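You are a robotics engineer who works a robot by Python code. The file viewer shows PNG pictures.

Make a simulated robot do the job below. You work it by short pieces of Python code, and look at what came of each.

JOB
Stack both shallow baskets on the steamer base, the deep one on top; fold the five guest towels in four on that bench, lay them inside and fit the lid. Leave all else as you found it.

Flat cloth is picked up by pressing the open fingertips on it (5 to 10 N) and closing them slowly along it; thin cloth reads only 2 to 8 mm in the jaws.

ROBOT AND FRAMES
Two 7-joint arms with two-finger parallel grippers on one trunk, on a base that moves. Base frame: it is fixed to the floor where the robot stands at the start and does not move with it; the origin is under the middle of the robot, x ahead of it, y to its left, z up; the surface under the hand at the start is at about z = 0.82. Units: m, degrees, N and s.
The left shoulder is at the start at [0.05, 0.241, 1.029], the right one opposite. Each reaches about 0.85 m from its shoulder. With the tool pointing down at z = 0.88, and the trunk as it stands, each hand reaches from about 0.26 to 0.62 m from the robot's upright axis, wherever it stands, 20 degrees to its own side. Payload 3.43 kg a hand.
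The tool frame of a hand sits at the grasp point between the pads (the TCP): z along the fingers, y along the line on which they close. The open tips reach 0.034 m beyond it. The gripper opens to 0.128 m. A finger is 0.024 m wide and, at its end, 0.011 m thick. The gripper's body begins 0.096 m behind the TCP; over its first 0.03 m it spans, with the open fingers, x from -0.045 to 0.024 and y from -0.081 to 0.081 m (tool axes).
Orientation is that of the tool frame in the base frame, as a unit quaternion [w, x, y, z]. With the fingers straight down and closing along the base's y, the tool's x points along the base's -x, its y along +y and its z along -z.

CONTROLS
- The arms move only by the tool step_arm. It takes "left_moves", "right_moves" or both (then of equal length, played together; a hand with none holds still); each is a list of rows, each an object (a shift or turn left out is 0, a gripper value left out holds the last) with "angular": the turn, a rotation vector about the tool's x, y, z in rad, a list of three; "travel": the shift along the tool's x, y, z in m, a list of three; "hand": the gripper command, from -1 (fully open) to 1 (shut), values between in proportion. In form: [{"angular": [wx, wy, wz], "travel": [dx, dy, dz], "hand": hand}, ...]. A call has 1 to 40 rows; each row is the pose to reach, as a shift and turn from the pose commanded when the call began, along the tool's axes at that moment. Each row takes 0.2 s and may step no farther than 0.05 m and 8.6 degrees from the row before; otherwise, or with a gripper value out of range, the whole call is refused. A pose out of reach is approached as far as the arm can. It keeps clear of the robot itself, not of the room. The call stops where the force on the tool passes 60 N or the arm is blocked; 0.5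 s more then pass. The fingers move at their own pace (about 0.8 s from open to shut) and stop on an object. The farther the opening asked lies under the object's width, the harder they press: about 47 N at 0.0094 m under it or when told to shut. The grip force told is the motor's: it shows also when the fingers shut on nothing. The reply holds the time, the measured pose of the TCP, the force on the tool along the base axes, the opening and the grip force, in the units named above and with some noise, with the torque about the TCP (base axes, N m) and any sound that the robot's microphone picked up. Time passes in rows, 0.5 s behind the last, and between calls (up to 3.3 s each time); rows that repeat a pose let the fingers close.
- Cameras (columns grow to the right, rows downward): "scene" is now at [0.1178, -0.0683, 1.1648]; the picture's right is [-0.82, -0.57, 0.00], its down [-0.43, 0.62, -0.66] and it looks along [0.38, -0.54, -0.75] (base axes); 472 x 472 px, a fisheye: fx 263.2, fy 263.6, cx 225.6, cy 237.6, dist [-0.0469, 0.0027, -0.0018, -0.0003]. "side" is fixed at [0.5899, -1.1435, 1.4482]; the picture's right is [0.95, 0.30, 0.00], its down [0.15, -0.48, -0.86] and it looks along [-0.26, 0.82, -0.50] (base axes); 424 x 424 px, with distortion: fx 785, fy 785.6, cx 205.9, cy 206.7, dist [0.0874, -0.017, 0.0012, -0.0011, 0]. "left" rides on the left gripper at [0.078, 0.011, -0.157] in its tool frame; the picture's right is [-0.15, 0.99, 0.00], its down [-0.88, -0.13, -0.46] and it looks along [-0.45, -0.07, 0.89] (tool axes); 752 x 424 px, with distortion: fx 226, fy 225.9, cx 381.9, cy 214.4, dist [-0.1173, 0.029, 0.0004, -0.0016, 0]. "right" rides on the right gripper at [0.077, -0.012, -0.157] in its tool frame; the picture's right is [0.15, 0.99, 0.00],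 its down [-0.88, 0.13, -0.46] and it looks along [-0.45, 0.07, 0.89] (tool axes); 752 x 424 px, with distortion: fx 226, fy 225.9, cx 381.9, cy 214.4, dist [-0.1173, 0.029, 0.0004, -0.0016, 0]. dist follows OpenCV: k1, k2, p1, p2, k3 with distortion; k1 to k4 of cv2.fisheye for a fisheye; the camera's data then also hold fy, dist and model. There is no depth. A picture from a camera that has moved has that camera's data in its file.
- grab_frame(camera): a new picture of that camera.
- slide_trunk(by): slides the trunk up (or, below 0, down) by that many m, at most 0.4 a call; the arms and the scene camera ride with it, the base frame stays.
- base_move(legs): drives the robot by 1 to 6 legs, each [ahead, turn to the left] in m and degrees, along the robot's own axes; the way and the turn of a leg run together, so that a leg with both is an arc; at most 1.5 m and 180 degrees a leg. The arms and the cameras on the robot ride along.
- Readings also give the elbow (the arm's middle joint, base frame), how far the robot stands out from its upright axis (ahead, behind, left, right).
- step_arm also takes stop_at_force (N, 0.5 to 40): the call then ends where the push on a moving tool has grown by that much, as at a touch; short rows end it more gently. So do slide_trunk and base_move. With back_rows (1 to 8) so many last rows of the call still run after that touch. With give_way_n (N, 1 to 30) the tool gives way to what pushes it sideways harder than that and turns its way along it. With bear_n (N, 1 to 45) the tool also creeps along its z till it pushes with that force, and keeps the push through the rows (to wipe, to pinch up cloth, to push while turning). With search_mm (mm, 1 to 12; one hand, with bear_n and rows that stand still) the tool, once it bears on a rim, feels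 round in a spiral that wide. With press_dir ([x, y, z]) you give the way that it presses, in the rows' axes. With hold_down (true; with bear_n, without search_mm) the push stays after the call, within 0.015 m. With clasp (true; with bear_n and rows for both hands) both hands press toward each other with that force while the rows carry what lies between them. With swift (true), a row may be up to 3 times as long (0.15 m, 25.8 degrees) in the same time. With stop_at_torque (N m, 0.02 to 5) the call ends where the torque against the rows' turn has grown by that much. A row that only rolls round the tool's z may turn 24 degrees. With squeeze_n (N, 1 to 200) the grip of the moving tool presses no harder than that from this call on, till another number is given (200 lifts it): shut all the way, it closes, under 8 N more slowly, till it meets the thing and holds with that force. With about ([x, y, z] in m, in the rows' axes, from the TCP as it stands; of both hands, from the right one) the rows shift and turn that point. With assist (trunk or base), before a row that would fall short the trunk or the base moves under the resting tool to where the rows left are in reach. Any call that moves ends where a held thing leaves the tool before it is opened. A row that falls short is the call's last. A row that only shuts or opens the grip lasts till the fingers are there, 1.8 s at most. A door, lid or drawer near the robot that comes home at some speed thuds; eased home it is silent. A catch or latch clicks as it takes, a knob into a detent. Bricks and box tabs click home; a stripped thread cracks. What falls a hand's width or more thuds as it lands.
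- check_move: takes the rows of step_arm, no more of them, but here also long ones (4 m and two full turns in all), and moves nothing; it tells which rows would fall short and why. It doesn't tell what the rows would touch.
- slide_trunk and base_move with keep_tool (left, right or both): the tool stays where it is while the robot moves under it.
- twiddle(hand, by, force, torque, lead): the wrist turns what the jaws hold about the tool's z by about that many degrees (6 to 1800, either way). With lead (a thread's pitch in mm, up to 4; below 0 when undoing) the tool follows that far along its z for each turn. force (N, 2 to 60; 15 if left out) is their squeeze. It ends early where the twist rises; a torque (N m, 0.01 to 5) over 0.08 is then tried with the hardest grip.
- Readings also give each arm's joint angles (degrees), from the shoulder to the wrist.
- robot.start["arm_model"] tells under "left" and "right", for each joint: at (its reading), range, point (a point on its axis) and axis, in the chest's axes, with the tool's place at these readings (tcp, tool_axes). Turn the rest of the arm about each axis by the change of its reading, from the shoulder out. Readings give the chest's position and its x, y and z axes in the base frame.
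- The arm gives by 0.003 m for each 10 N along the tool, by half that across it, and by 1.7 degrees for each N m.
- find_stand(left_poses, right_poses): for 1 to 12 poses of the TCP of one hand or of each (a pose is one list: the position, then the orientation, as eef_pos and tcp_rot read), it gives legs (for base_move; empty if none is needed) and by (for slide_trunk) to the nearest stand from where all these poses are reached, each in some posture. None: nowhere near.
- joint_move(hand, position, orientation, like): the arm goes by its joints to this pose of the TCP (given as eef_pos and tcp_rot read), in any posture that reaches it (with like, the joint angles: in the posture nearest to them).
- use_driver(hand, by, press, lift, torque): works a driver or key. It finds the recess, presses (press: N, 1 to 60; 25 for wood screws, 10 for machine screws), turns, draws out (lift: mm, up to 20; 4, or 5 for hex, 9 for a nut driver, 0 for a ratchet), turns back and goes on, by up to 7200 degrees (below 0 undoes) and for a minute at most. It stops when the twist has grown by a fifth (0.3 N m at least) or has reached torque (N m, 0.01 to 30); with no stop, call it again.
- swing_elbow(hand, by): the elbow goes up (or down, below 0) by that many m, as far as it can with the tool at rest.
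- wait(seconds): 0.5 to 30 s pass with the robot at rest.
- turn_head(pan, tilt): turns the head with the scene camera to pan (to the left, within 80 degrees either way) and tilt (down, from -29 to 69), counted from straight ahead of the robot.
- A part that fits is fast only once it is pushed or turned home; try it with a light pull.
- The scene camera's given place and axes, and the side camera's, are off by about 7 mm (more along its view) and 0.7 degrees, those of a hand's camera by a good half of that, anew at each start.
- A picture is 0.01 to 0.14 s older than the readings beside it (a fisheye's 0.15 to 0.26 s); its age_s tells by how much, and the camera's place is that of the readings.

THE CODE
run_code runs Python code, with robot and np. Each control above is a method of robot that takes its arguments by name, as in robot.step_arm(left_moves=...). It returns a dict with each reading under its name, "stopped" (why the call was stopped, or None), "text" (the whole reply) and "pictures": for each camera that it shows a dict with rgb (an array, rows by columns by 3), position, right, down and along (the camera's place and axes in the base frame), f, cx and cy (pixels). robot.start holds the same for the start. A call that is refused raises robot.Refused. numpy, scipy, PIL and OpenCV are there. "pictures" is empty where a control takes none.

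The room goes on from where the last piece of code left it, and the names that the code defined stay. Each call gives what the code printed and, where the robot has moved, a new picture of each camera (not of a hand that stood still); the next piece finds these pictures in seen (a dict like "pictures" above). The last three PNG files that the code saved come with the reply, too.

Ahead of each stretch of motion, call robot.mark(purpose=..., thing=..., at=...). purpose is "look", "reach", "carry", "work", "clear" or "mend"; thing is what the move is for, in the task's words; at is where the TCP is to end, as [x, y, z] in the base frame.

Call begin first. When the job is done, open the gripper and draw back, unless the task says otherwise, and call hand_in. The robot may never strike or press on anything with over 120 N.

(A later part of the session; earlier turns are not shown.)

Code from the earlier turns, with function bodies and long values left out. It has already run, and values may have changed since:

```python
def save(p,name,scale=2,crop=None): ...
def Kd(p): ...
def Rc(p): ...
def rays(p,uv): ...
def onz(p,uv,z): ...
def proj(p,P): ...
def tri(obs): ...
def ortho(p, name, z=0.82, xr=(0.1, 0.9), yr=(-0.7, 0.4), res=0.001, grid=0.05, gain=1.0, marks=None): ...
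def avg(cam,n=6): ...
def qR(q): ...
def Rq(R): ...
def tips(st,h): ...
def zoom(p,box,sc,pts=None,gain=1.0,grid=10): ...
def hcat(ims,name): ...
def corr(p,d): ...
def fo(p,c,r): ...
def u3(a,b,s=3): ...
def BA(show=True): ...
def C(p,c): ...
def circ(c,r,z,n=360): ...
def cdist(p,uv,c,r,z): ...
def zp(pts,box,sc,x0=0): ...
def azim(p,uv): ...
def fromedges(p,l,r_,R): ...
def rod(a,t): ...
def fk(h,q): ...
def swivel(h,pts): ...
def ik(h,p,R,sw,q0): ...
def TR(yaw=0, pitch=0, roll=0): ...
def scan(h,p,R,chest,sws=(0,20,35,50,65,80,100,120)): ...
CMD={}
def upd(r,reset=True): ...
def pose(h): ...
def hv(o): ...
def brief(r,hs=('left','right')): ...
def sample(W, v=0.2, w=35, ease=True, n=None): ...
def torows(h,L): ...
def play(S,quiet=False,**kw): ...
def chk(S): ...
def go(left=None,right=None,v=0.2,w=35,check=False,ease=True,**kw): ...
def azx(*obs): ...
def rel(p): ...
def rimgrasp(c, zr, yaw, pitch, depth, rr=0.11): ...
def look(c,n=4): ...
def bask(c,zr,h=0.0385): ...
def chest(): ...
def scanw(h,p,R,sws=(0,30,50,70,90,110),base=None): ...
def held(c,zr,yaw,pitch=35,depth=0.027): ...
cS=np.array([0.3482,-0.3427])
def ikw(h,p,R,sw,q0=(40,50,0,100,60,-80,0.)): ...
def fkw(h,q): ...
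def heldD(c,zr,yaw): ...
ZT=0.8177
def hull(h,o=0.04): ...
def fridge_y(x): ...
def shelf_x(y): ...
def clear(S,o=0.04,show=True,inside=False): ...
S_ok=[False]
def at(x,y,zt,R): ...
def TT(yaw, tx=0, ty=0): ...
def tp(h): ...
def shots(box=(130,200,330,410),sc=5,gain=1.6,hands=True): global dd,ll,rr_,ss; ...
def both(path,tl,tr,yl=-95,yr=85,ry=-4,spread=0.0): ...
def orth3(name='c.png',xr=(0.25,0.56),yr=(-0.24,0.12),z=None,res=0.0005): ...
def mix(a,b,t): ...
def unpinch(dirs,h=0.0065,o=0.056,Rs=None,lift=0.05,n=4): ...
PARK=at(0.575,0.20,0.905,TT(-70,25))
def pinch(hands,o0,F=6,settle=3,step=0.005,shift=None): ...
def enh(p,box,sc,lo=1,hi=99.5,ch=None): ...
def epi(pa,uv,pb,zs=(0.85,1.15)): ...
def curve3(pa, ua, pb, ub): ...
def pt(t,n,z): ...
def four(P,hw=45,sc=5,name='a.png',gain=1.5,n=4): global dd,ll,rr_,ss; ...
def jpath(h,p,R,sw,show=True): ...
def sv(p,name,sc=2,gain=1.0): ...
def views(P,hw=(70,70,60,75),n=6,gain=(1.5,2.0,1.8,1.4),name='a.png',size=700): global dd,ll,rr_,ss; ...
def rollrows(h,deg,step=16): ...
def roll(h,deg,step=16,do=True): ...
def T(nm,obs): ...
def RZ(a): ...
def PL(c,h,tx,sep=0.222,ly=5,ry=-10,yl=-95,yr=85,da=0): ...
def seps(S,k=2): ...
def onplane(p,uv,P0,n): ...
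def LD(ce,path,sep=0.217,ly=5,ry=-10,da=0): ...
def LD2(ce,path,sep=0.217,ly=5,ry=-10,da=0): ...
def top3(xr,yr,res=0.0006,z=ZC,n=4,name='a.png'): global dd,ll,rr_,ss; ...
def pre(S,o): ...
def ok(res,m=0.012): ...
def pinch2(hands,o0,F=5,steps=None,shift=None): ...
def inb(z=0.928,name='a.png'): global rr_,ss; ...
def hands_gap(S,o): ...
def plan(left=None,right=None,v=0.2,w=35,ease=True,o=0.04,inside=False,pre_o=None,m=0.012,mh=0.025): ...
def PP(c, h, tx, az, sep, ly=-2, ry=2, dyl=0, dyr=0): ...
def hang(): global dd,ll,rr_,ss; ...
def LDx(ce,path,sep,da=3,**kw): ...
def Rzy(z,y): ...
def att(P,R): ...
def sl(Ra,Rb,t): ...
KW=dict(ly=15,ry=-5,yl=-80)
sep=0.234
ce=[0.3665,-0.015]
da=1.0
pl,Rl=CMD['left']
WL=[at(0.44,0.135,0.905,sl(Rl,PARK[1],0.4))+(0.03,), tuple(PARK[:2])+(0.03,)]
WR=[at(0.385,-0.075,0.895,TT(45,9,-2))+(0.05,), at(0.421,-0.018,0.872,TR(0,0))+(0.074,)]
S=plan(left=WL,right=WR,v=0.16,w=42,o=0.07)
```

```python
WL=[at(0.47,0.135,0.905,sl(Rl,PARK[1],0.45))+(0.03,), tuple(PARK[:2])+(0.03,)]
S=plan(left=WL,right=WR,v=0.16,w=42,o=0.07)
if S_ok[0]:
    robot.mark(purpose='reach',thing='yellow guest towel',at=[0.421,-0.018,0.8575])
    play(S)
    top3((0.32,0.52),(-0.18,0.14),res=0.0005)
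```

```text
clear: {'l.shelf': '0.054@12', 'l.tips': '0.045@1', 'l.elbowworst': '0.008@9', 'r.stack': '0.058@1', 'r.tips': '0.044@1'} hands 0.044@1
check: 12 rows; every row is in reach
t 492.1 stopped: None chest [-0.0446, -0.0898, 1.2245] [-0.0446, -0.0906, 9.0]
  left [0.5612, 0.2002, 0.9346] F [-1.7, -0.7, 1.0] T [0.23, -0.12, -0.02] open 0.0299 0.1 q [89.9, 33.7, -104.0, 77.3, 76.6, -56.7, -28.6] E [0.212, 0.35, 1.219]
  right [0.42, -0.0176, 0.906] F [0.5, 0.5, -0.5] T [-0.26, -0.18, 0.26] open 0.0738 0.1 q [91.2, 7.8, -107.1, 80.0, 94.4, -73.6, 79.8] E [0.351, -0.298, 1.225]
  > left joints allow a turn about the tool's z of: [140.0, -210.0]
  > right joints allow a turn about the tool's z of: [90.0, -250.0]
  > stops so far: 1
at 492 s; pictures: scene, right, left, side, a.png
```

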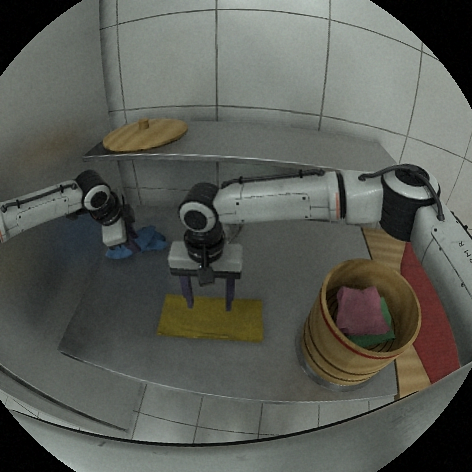

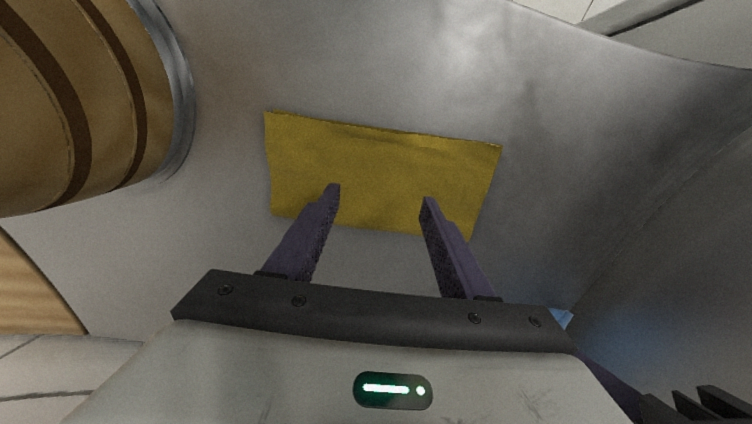

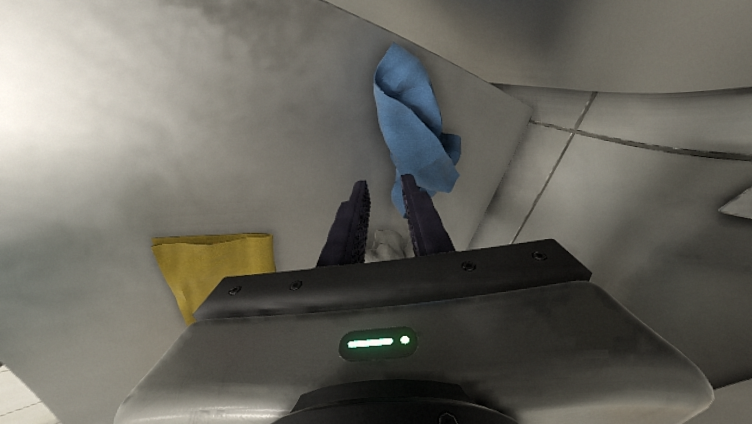

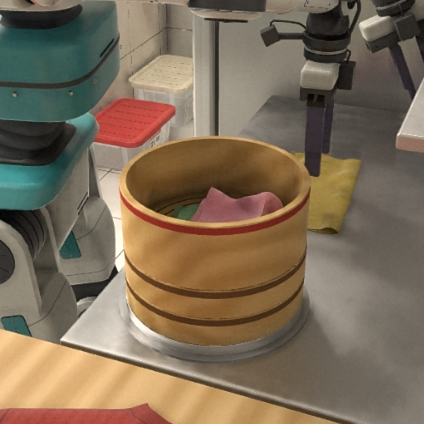

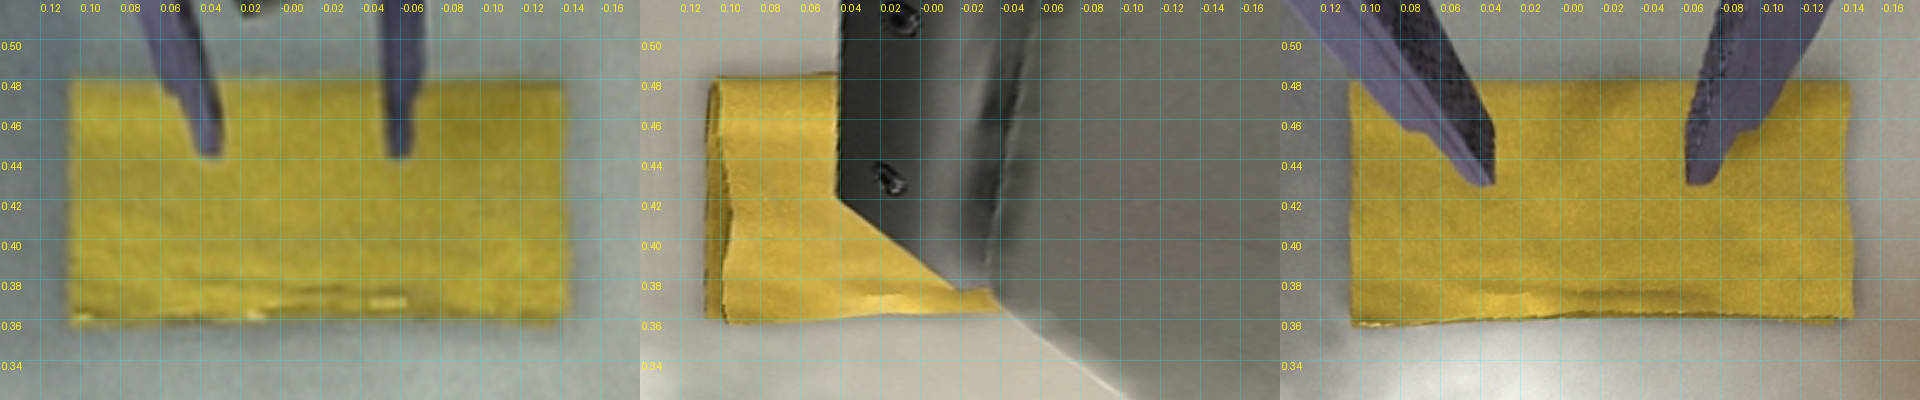

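```python
cxs,cys=0.420,-0.0185
S=plan(right=[at(cxs,cys,0.8235,TR(0,0))+(0.074,)],v=0.1,o=0.074,m=0.0)
if S_ok[0]:
    play(S,quiet=True)
    robot.mark(purpose='work',thing='yellow guest towel',at=[cxs,cys,0.8575])
    pinch2(['right'],0.074,F=6)
    S=plan(right=[at(cxs,cys+0.008,0.865,TT(0,0,3))+(0.0,)],v=0.1,o=0.004,m=0.0)
    play(S)
    views(np.array([cxs,cys,0.84]),hw=(110,130,65,70),gain=(1.5,2,1.8,1.4))
```

```text
clear: {'r.tips': '0.006@4'} hands 0.082@1
check: 4 rows; every row is in reach
t 505.6 stopped: None chest [-0.0451, -0.09, 1.2245] [-0.0446, -0.0906, 9.0]
  right [0.4179, -0.0176, 0.8556] F [0.6, -1.3, 6.3] T [-0.01, -0.22, -0.14] open 0.0037 10.0 q [85.4, 6.6, -108.8, 77.3, 89.4, -70.2, 80.1] E [0.348, -0.292, 1.193]
  > right joints allow a turn about the tool's z of: [90.0, -250.0]
  > stops so far: 1
pinch took 12.3
clear: {'r.tips': '0.011@1'} hands 0.082@1
check: 4 rows; every row is in reach
t 506.7 stopped: None chest [-0.0446, -0.0898, 1.2245] [-0.0446, -0.0906, 9.0]
  right [0.4199, -0.0132, 0.8976] F [0.3, 0.9, -0.5] T [-0.07, -0.39, -0.24] open 0.0037 10.4 q [88.4, 9.6, -104.7, 80.7, 91.9, -72.1, 79.3] E [0.351, -0.307, 1.211]
  > right joints allow a turn about the tool's z of: [90.0, -250.0]
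  > stops so far: 1
at 507 s; pictures: scene, right, side, a.png
```

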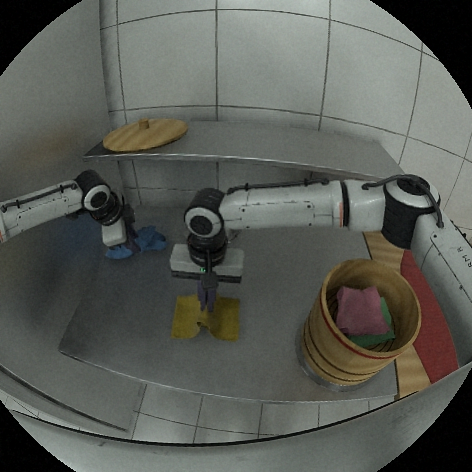

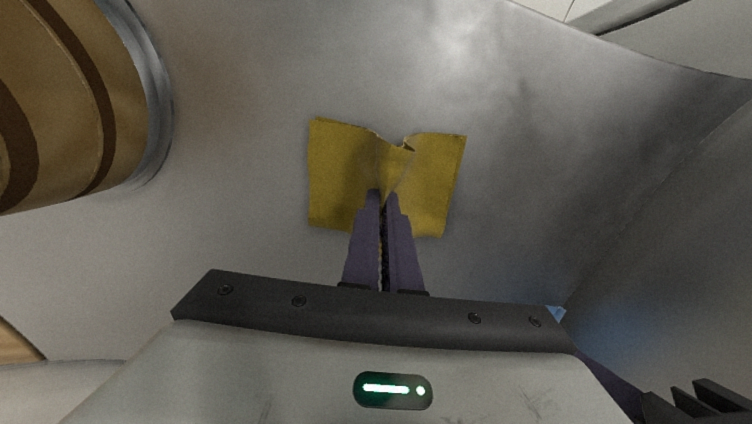

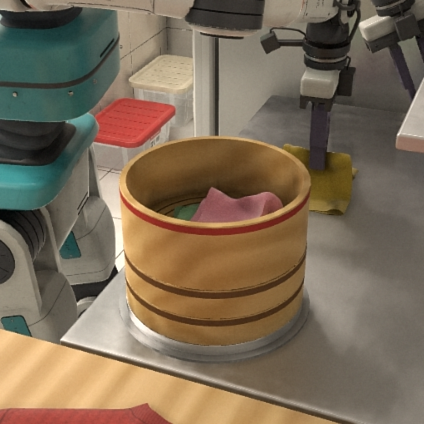

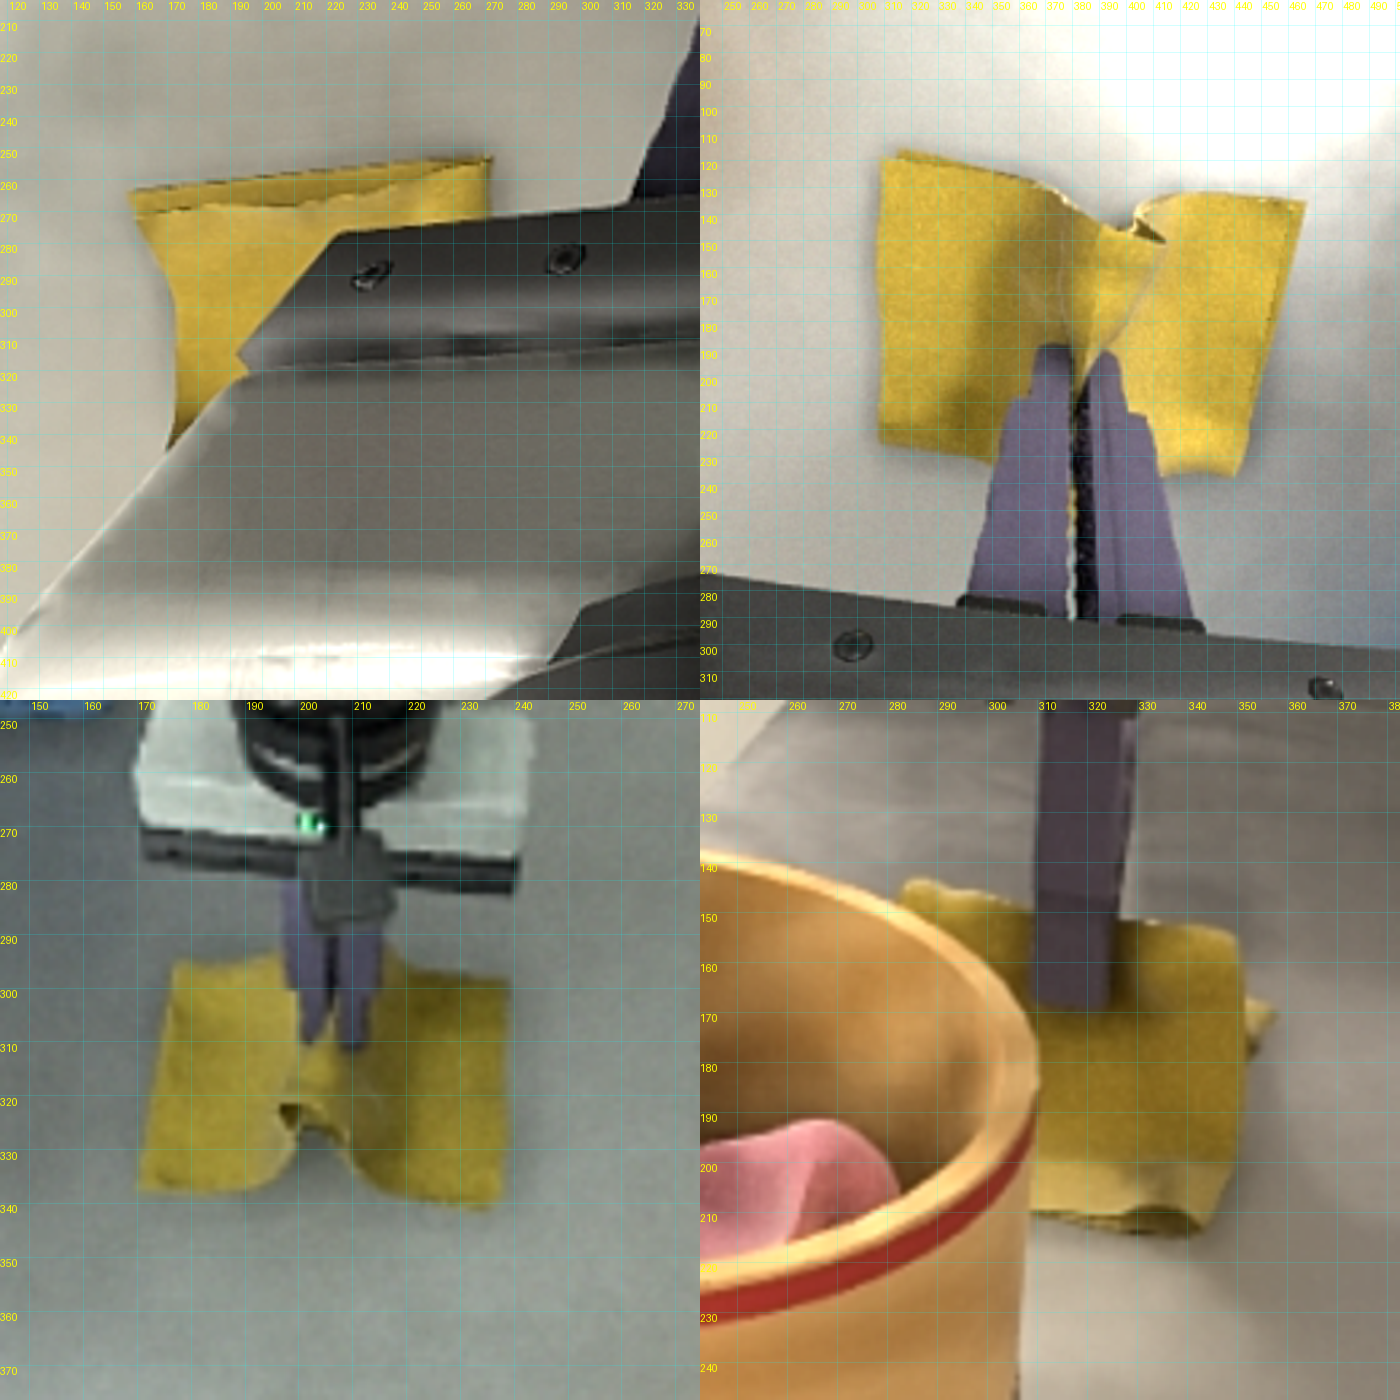

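```python
W=[at(cxs,0.03,ZT+0.10,TT(0,0,13))+(0.0,), at(cxs,0.066,ZT+0.128,TT(0,0,20))+(0.0,)]
S=plan(right=W,v=0.12,o=0.004)
if S_ok[0]:
    robot.mark(purpose='work',thing='yellow guest towel',at=[cxs,-0.069,0.867])
    play(S)
    views(np.array([cxs,0.06,0.88]),hw=(130,110,55,70),gain=(1.5,2,1.8,1.4))
```

```text
clear: {'r.tips': '0.058@1'} hands 0.062@6
check: 6 rows; every row is in reach
t 508.4 stopped: None chest [-0.0445, -0.0897, 1.2245] [-0.0446, -0.0906, 9.0]
  right [0.4202, 0.0542, 0.9758] F [0.7, -0.3, -0.8] T [0.16, -0.28, 0.05] open 0.0037 10.2 q [90.6, 11.8, -95.7, 83.8, 95.0, -64.6, 79.2] E [0.351, -0.319, 1.226]
  > right joints allow a turn about the tool's z of: [90.0, -250.0]
  > stops so far: 1
at 509 s; pictures: scene, right, side, a.png
```

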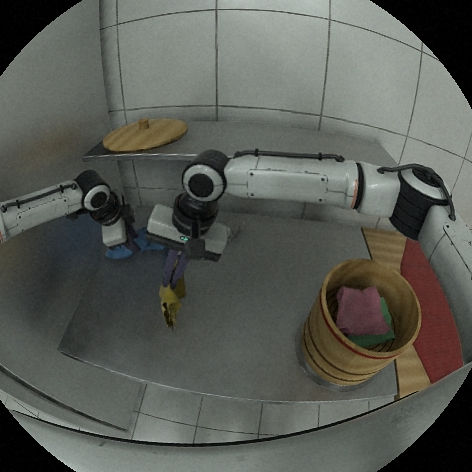

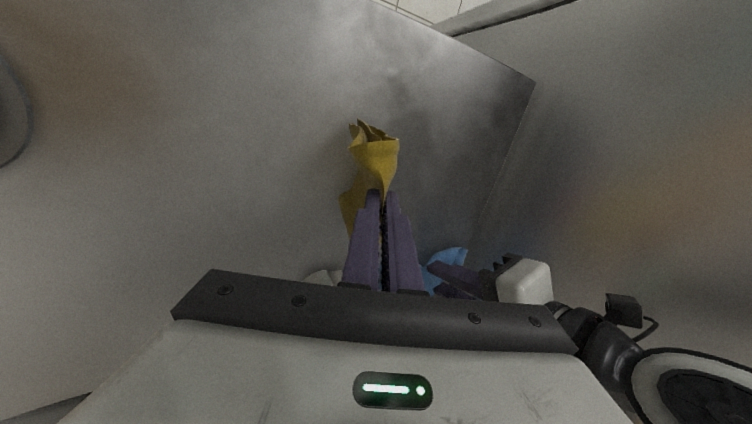

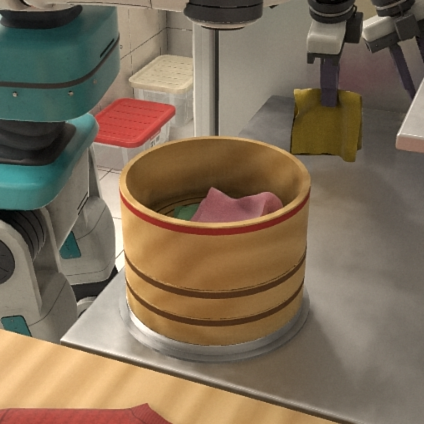

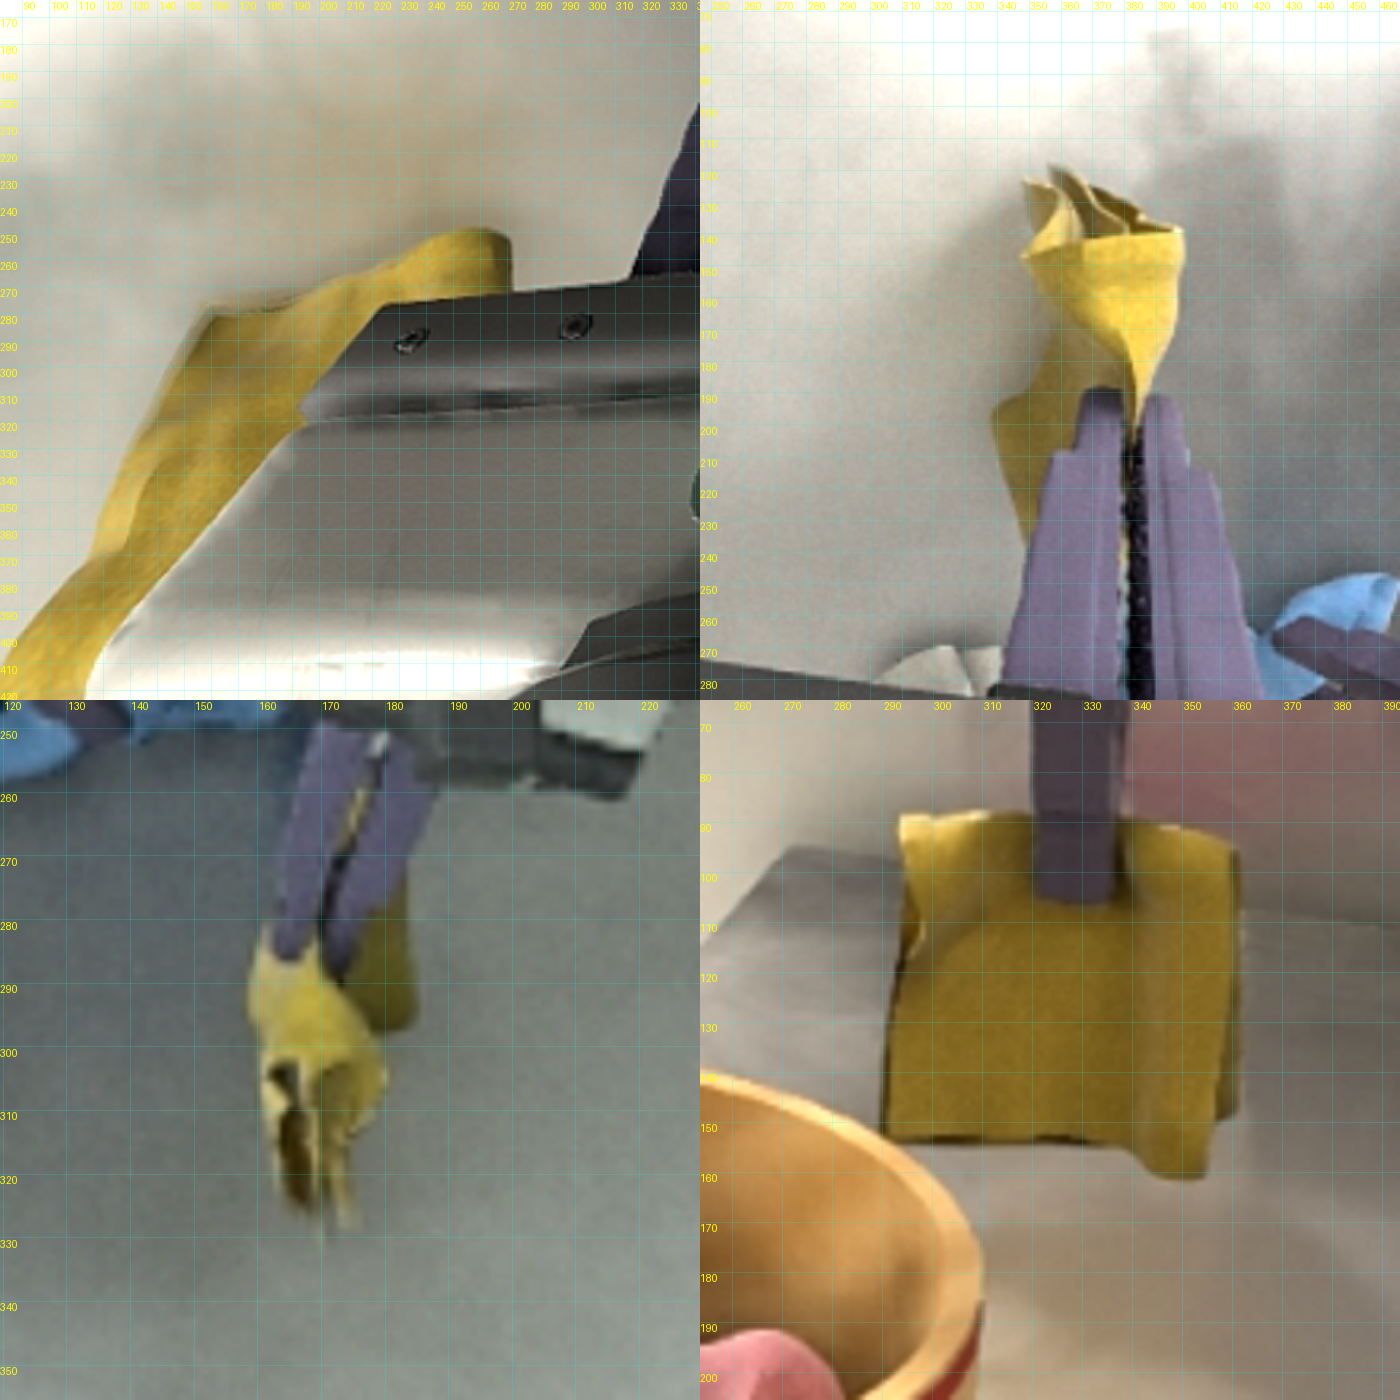

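```python
W=[at(cxs,0.038,ZT+0.104,TT(0,0,24))+(0.0,), at(cxs,-0.012,ZT+0.06,TT(0,0,26))+(0.0,), at(cxs,-0.054,ZT+0.019,TT(0,0,26))+(0.0,)]
S=plan(right=W,v=0.16,o=0.004,m=0.003)
if S_ok[0]:
    play(S,quiet=True)
    W=[at(cxs,-0.060,ZT+0.024,TT(0,0,13))+(0.054,), at(cxs,-0.062,ZT+0.03,TT(0,0,0))+(0.054,)]
    S=plan(right=W,v=0.06,o=0.054,m=0.001,pre_o=0.04)
    if S_ok[0]:
        robot.mark(purpose='clear',thing='yellow guest towel',at=[float(x) for x in W[-1][0]])
        play(S)
    top3((0.33,0.52),(-0.12,0.10),res=0.0004)
```

```text
clear: {'r.stack': '0.027@7', 'r.tips': '0.014@7'} hands 0.073@1
check: 7 rows; every row is in reach
clear: {'r.stack': '0.026@1', 'r.tips': '0.003@1'} hands 0.126@6
check: 6 rows; every row is in reach
t 513.1 stopped: None chest [-0.0446, -0.0895, 1.2246] [-0.0446, -0.0906, 9.0]
  right [0.4208, -0.0618, 0.8829] F [0.2, -0.1, -0.9] T [0.22, -0.42, -0.09] open 0.0536 0.1 q [87.6, 15.9, -106.1, 86.7, 88.4, -73.1, 80.4] E [0.35, -0.341, 1.206]
  > right joints allow a turn about the tool's z of: [90.0, -250.0]
  > stops so far: 1
at 513 s; pictures: scene, right, side, a.png
```

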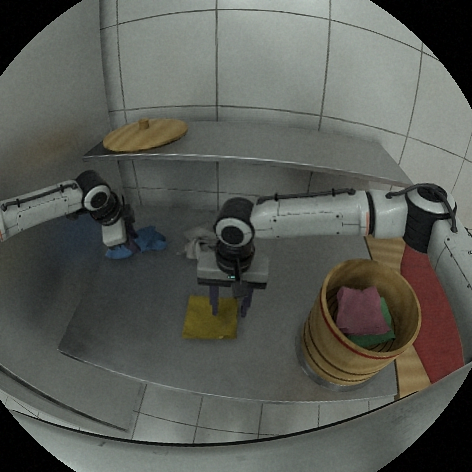

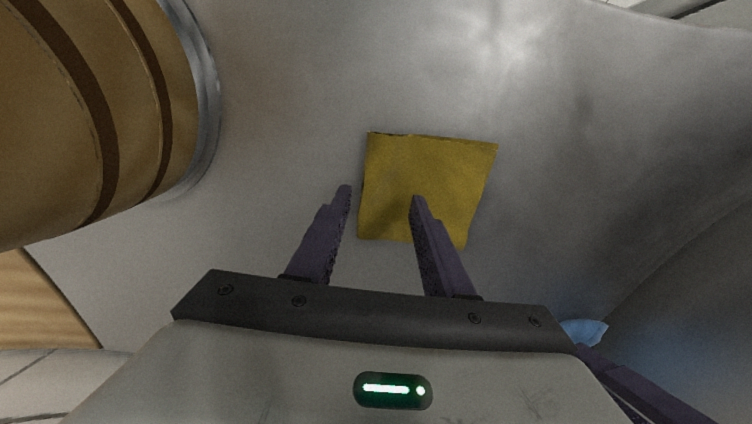

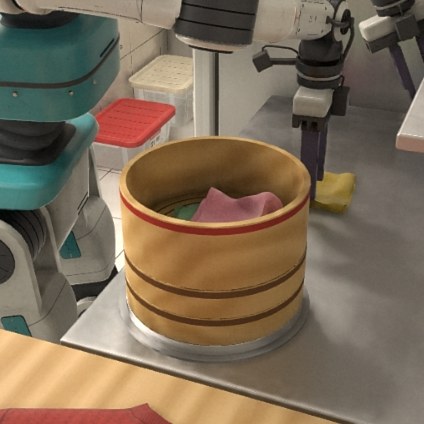

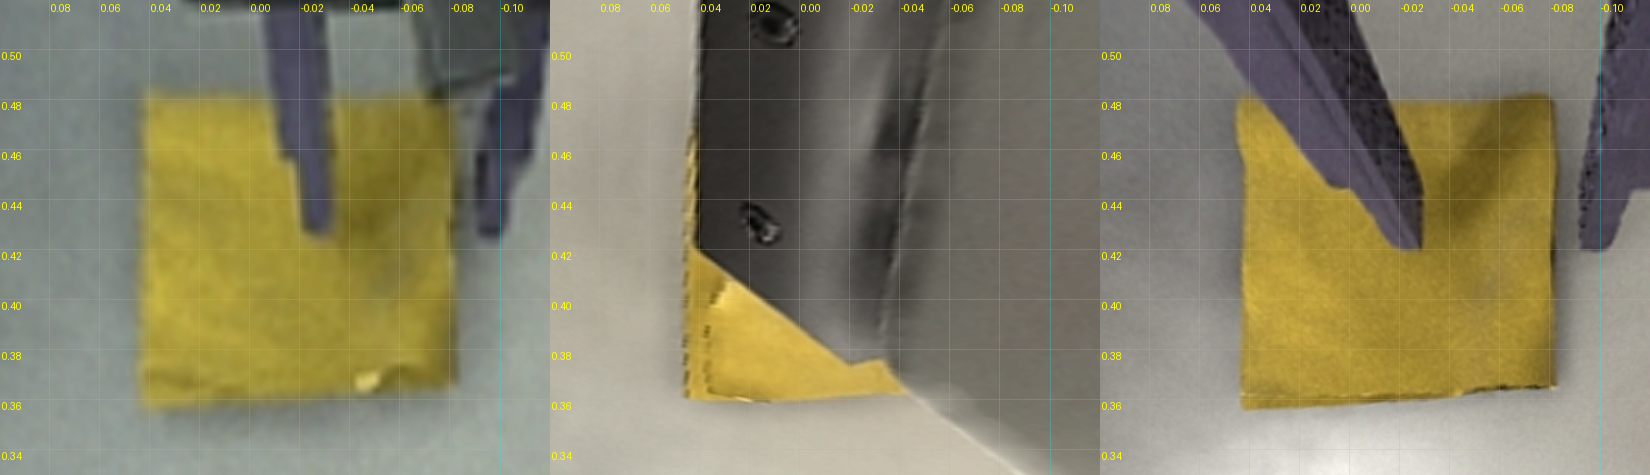

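```python
S=plan(right=[at(0.4215,-0.0595,0.8245,TR(0,0))+(0.054,)],v=0.08,o=0.054,m=0.0)
if S_ok[0]:
    robot.mark(purpose='reach',thing='folded yellow guest towel',at=[0.4215,-0.0595,0.8585])
    play(S,quiet=True)
    pinch2(['right'],0.054,F=5)
    W=[at(0.4215,-0.05,0.87,TR(0,0))+(0.0,),at(0.4215,-0.04,0.95,TR(14,0))+(0.0,)]
    S=plan(right=W,v=0.12,o=0.004,m=0.0)
    robot.mark(purpose='carry',thing='folded yellow guest towel',at=[float(cS[0]),float(cS[1])+0.045,0.995])
    play(S)
    views(np.array([0.42,-0.04,0.90]),hw=(130,110,55,70),gain=(1.5,2,1.8,1.4))
```

```text
clear: {'r.tips': '0.007@3'} hands 0.124@3
check: 3 rows; every row is in reach
t 517.2 stopped: None chest [-0.045, -0.0898, 1.2246] [-0.0446, -0.0906, 9.0]
  right [0.4204, -0.059, 0.8569] F [-0.8, 0.2, 5.0] T [-0.02, -0.29, 0.07] open 0.0035 43.0 q [84.5, 14.9, -106.8, 84.5, 86.2, -71.0, 79.4] E [0.349, -0.336, 1.19]
  > right joints allow a turn about the tool's z of: [90.0, -250.0]
  > stops so far: 1
pinch took 3.2
clear: {'r.tips': '0.016@1'} hands 0.104@5
check: 7 rows; every row is in reach
t 519.1 stopped: None chest [-0.0445, -0.0896, 1.2255] [-0.0446, -0.0906, 9.0]
  right [0.4206, -0.0392, 0.9828] F [1.4, 1.1, -0.5] T [-0.26, -0.2, -0.09] open 0.0035 42.2 q [95.4, 13.6, -98.3, 86.0, 95.6, -83.7, 66.7] E [0.35, -0.328, 1.251]
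  > right joints allow a turn about the tool's z of: [130.0, -230.0]
  > stops so far: 1
at 520 s; pictures: scene, right, side, a.png
```

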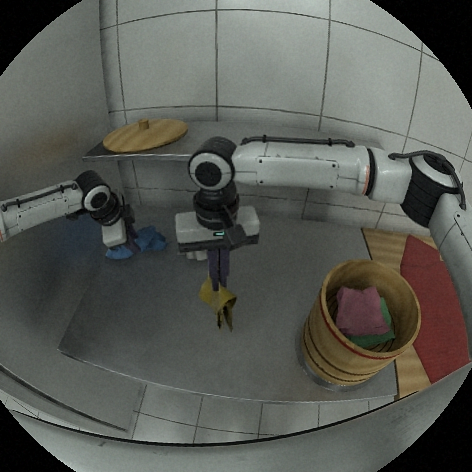

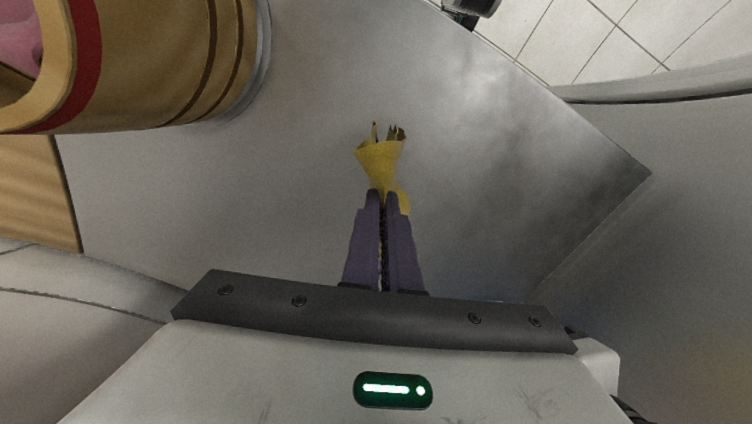

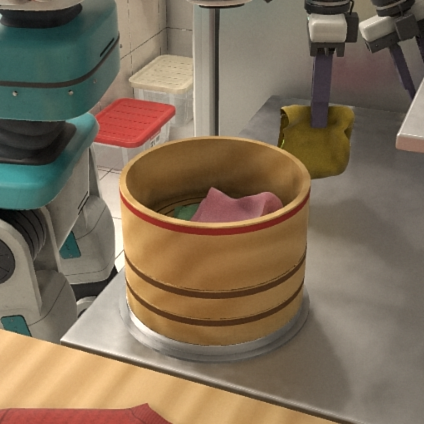

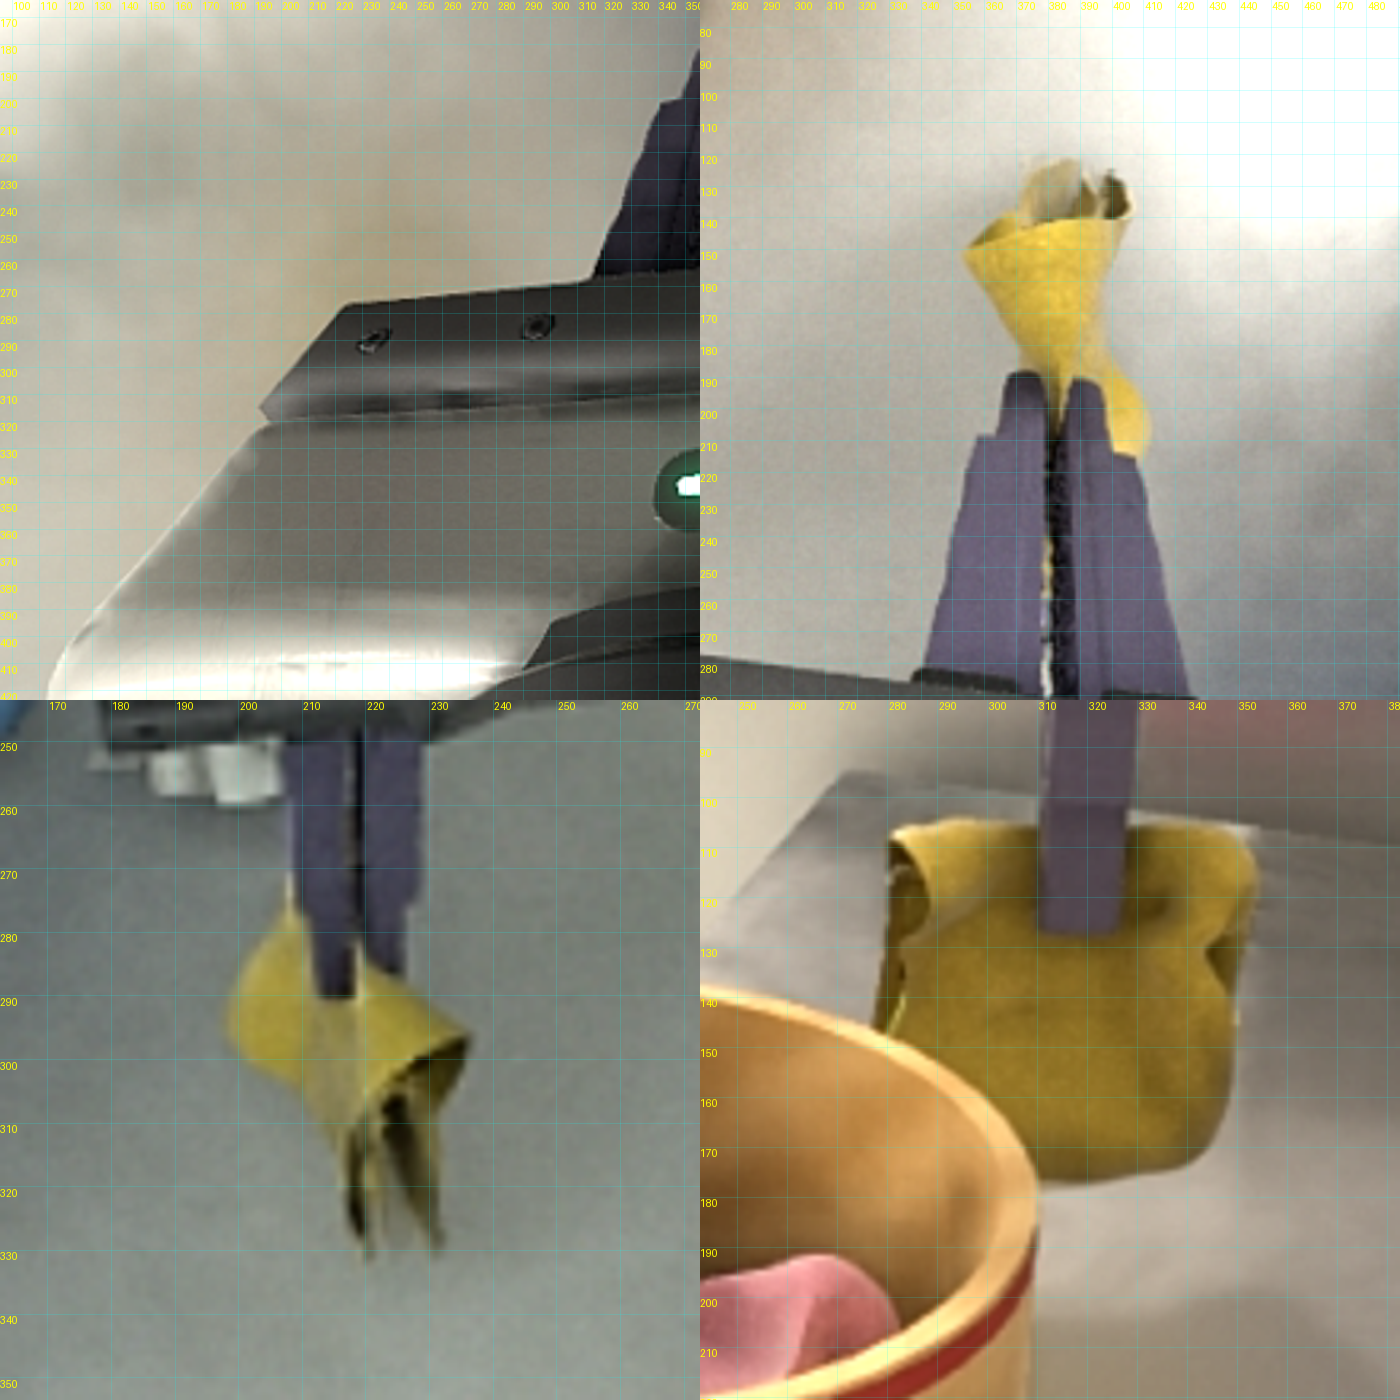

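```python
cx,cy=cS[0],cS[1]
W=[at(0.42,-0.085,1.075,TR(62,0))+(0.0,), at(0.40,-0.18,1.128,TR(112,0))+(0.0,), at(0.362,-0.28,1.126,TR(160,0))+(0.0,), at(cx,cy+0.04,1.112,TR(178,0))+(0.0,)]
S=plan(right=W,v=0.16,w=40,o=0.004)
if S_ok[0]:
    play(S)
    for i in range(2): rr_=look('right',8)
    views(np.array([cx,cy+0.03,1.03]),hw=(90,120,90,100),gain=(1.5,1.7,1.8,1.3))
```

```text
clear: {} hands 0.114@1
check: 22 rows; every row is in reach
t 526.3 stopped: None chest [-0.0444, -0.0897, 1.224] [-0.0446, -0.0906, 9.0]
  right [0.3474, -0.3011, 1.146] F [0.7, -0.4, 0.4] T [0.05, -0.04, 0.19] open 0.0035 42.6 q [108.7, 61.7, -80.0, 118.4, 111.6, -108.8, -108.2] E [0.233, -0.558, 1.28]
  > right joints allow a turn about the tool's z of: [280.0, -60.0]
  > stops so far: 1
at 527 s; pictures: scene, right, side, a.png
```

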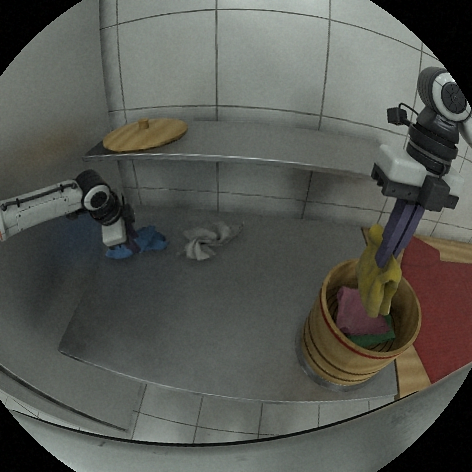

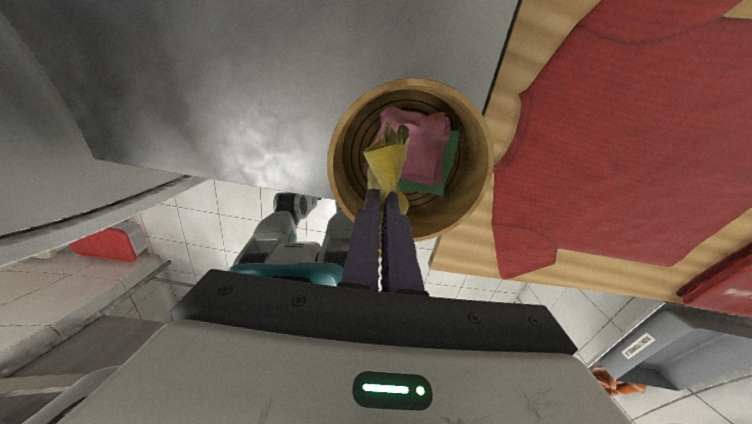

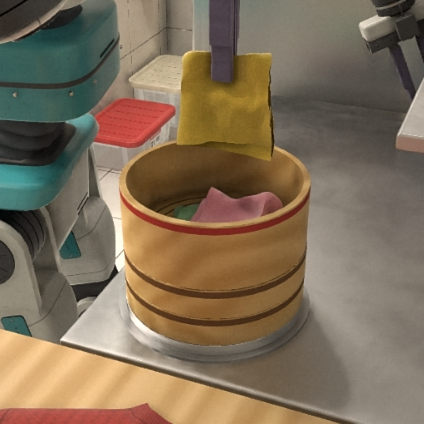

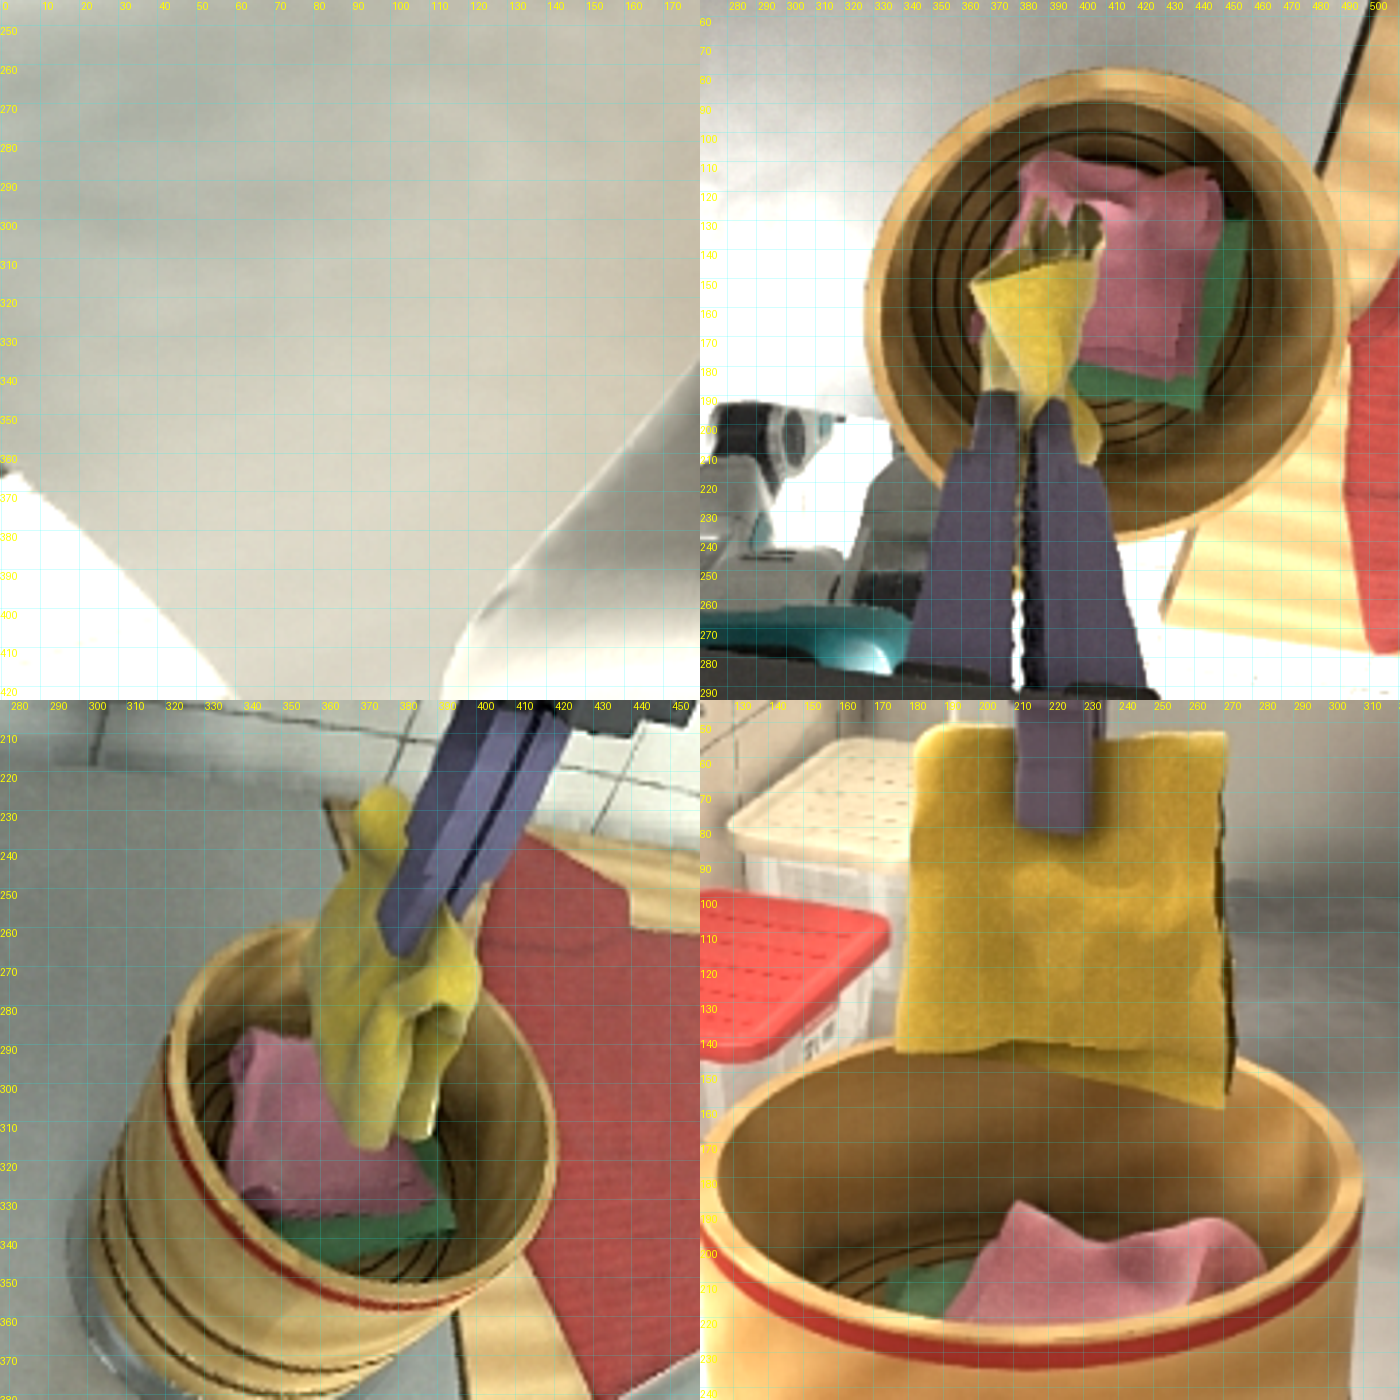

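```python
Y=178
W=[at(cx,cy+0.054,1.072,TT(Y,0,0))+(0.0,),
   at(cx,cy+0.058,1.042,TT(Y,0,0))+(0.0,),
   at(cx,cy+0.038,1.016,TT(Y,0,2))+(0.0,),
   at(cx,cy-0.003,0.988,TT(Y,0,6))+(0.0,),
   at(cx,cy-0.041,0.966,TT(Y,0,10))+(0.0,)]
S=plan(right=W,v=0.13,inside=True,m=0.005,o=0.005)
if S_ok[0]:
    robot.mark(purpose='carry',thing='folded yellow guest towel',at=[float(x) for x in W[-1][0]])
    play(S)
    views(np.array([cx,cy,0.96]),hw=(90,110,70,100),gain=(1.5,1.7,1.8,1.3))
```

```text
clear: {'r.stack': '0.038@9'} hands 0.364@3
check: 9 rows; every row is in reach
t 529.0 stopped: None chest [-0.0446, -0.0898, 1.224] [-0.0445, -0.0906, 9.0]
  right [0.3458, -0.3895, 0.9997] F [0.8, -0.7, -0.9] T [0.22, 0.22, 0.12] open 0.0035 42.4 q [87.9, 88.2, -86.2, 123.5, 97.9, -85.0, -133.8] E [0.116, -0.622, 1.224]
  > right joints allow a turn about the tool's z of: [300.0, -30.0]
  > stops so far: 1
at 529 s; pictures: scene, right, side, a.png
```

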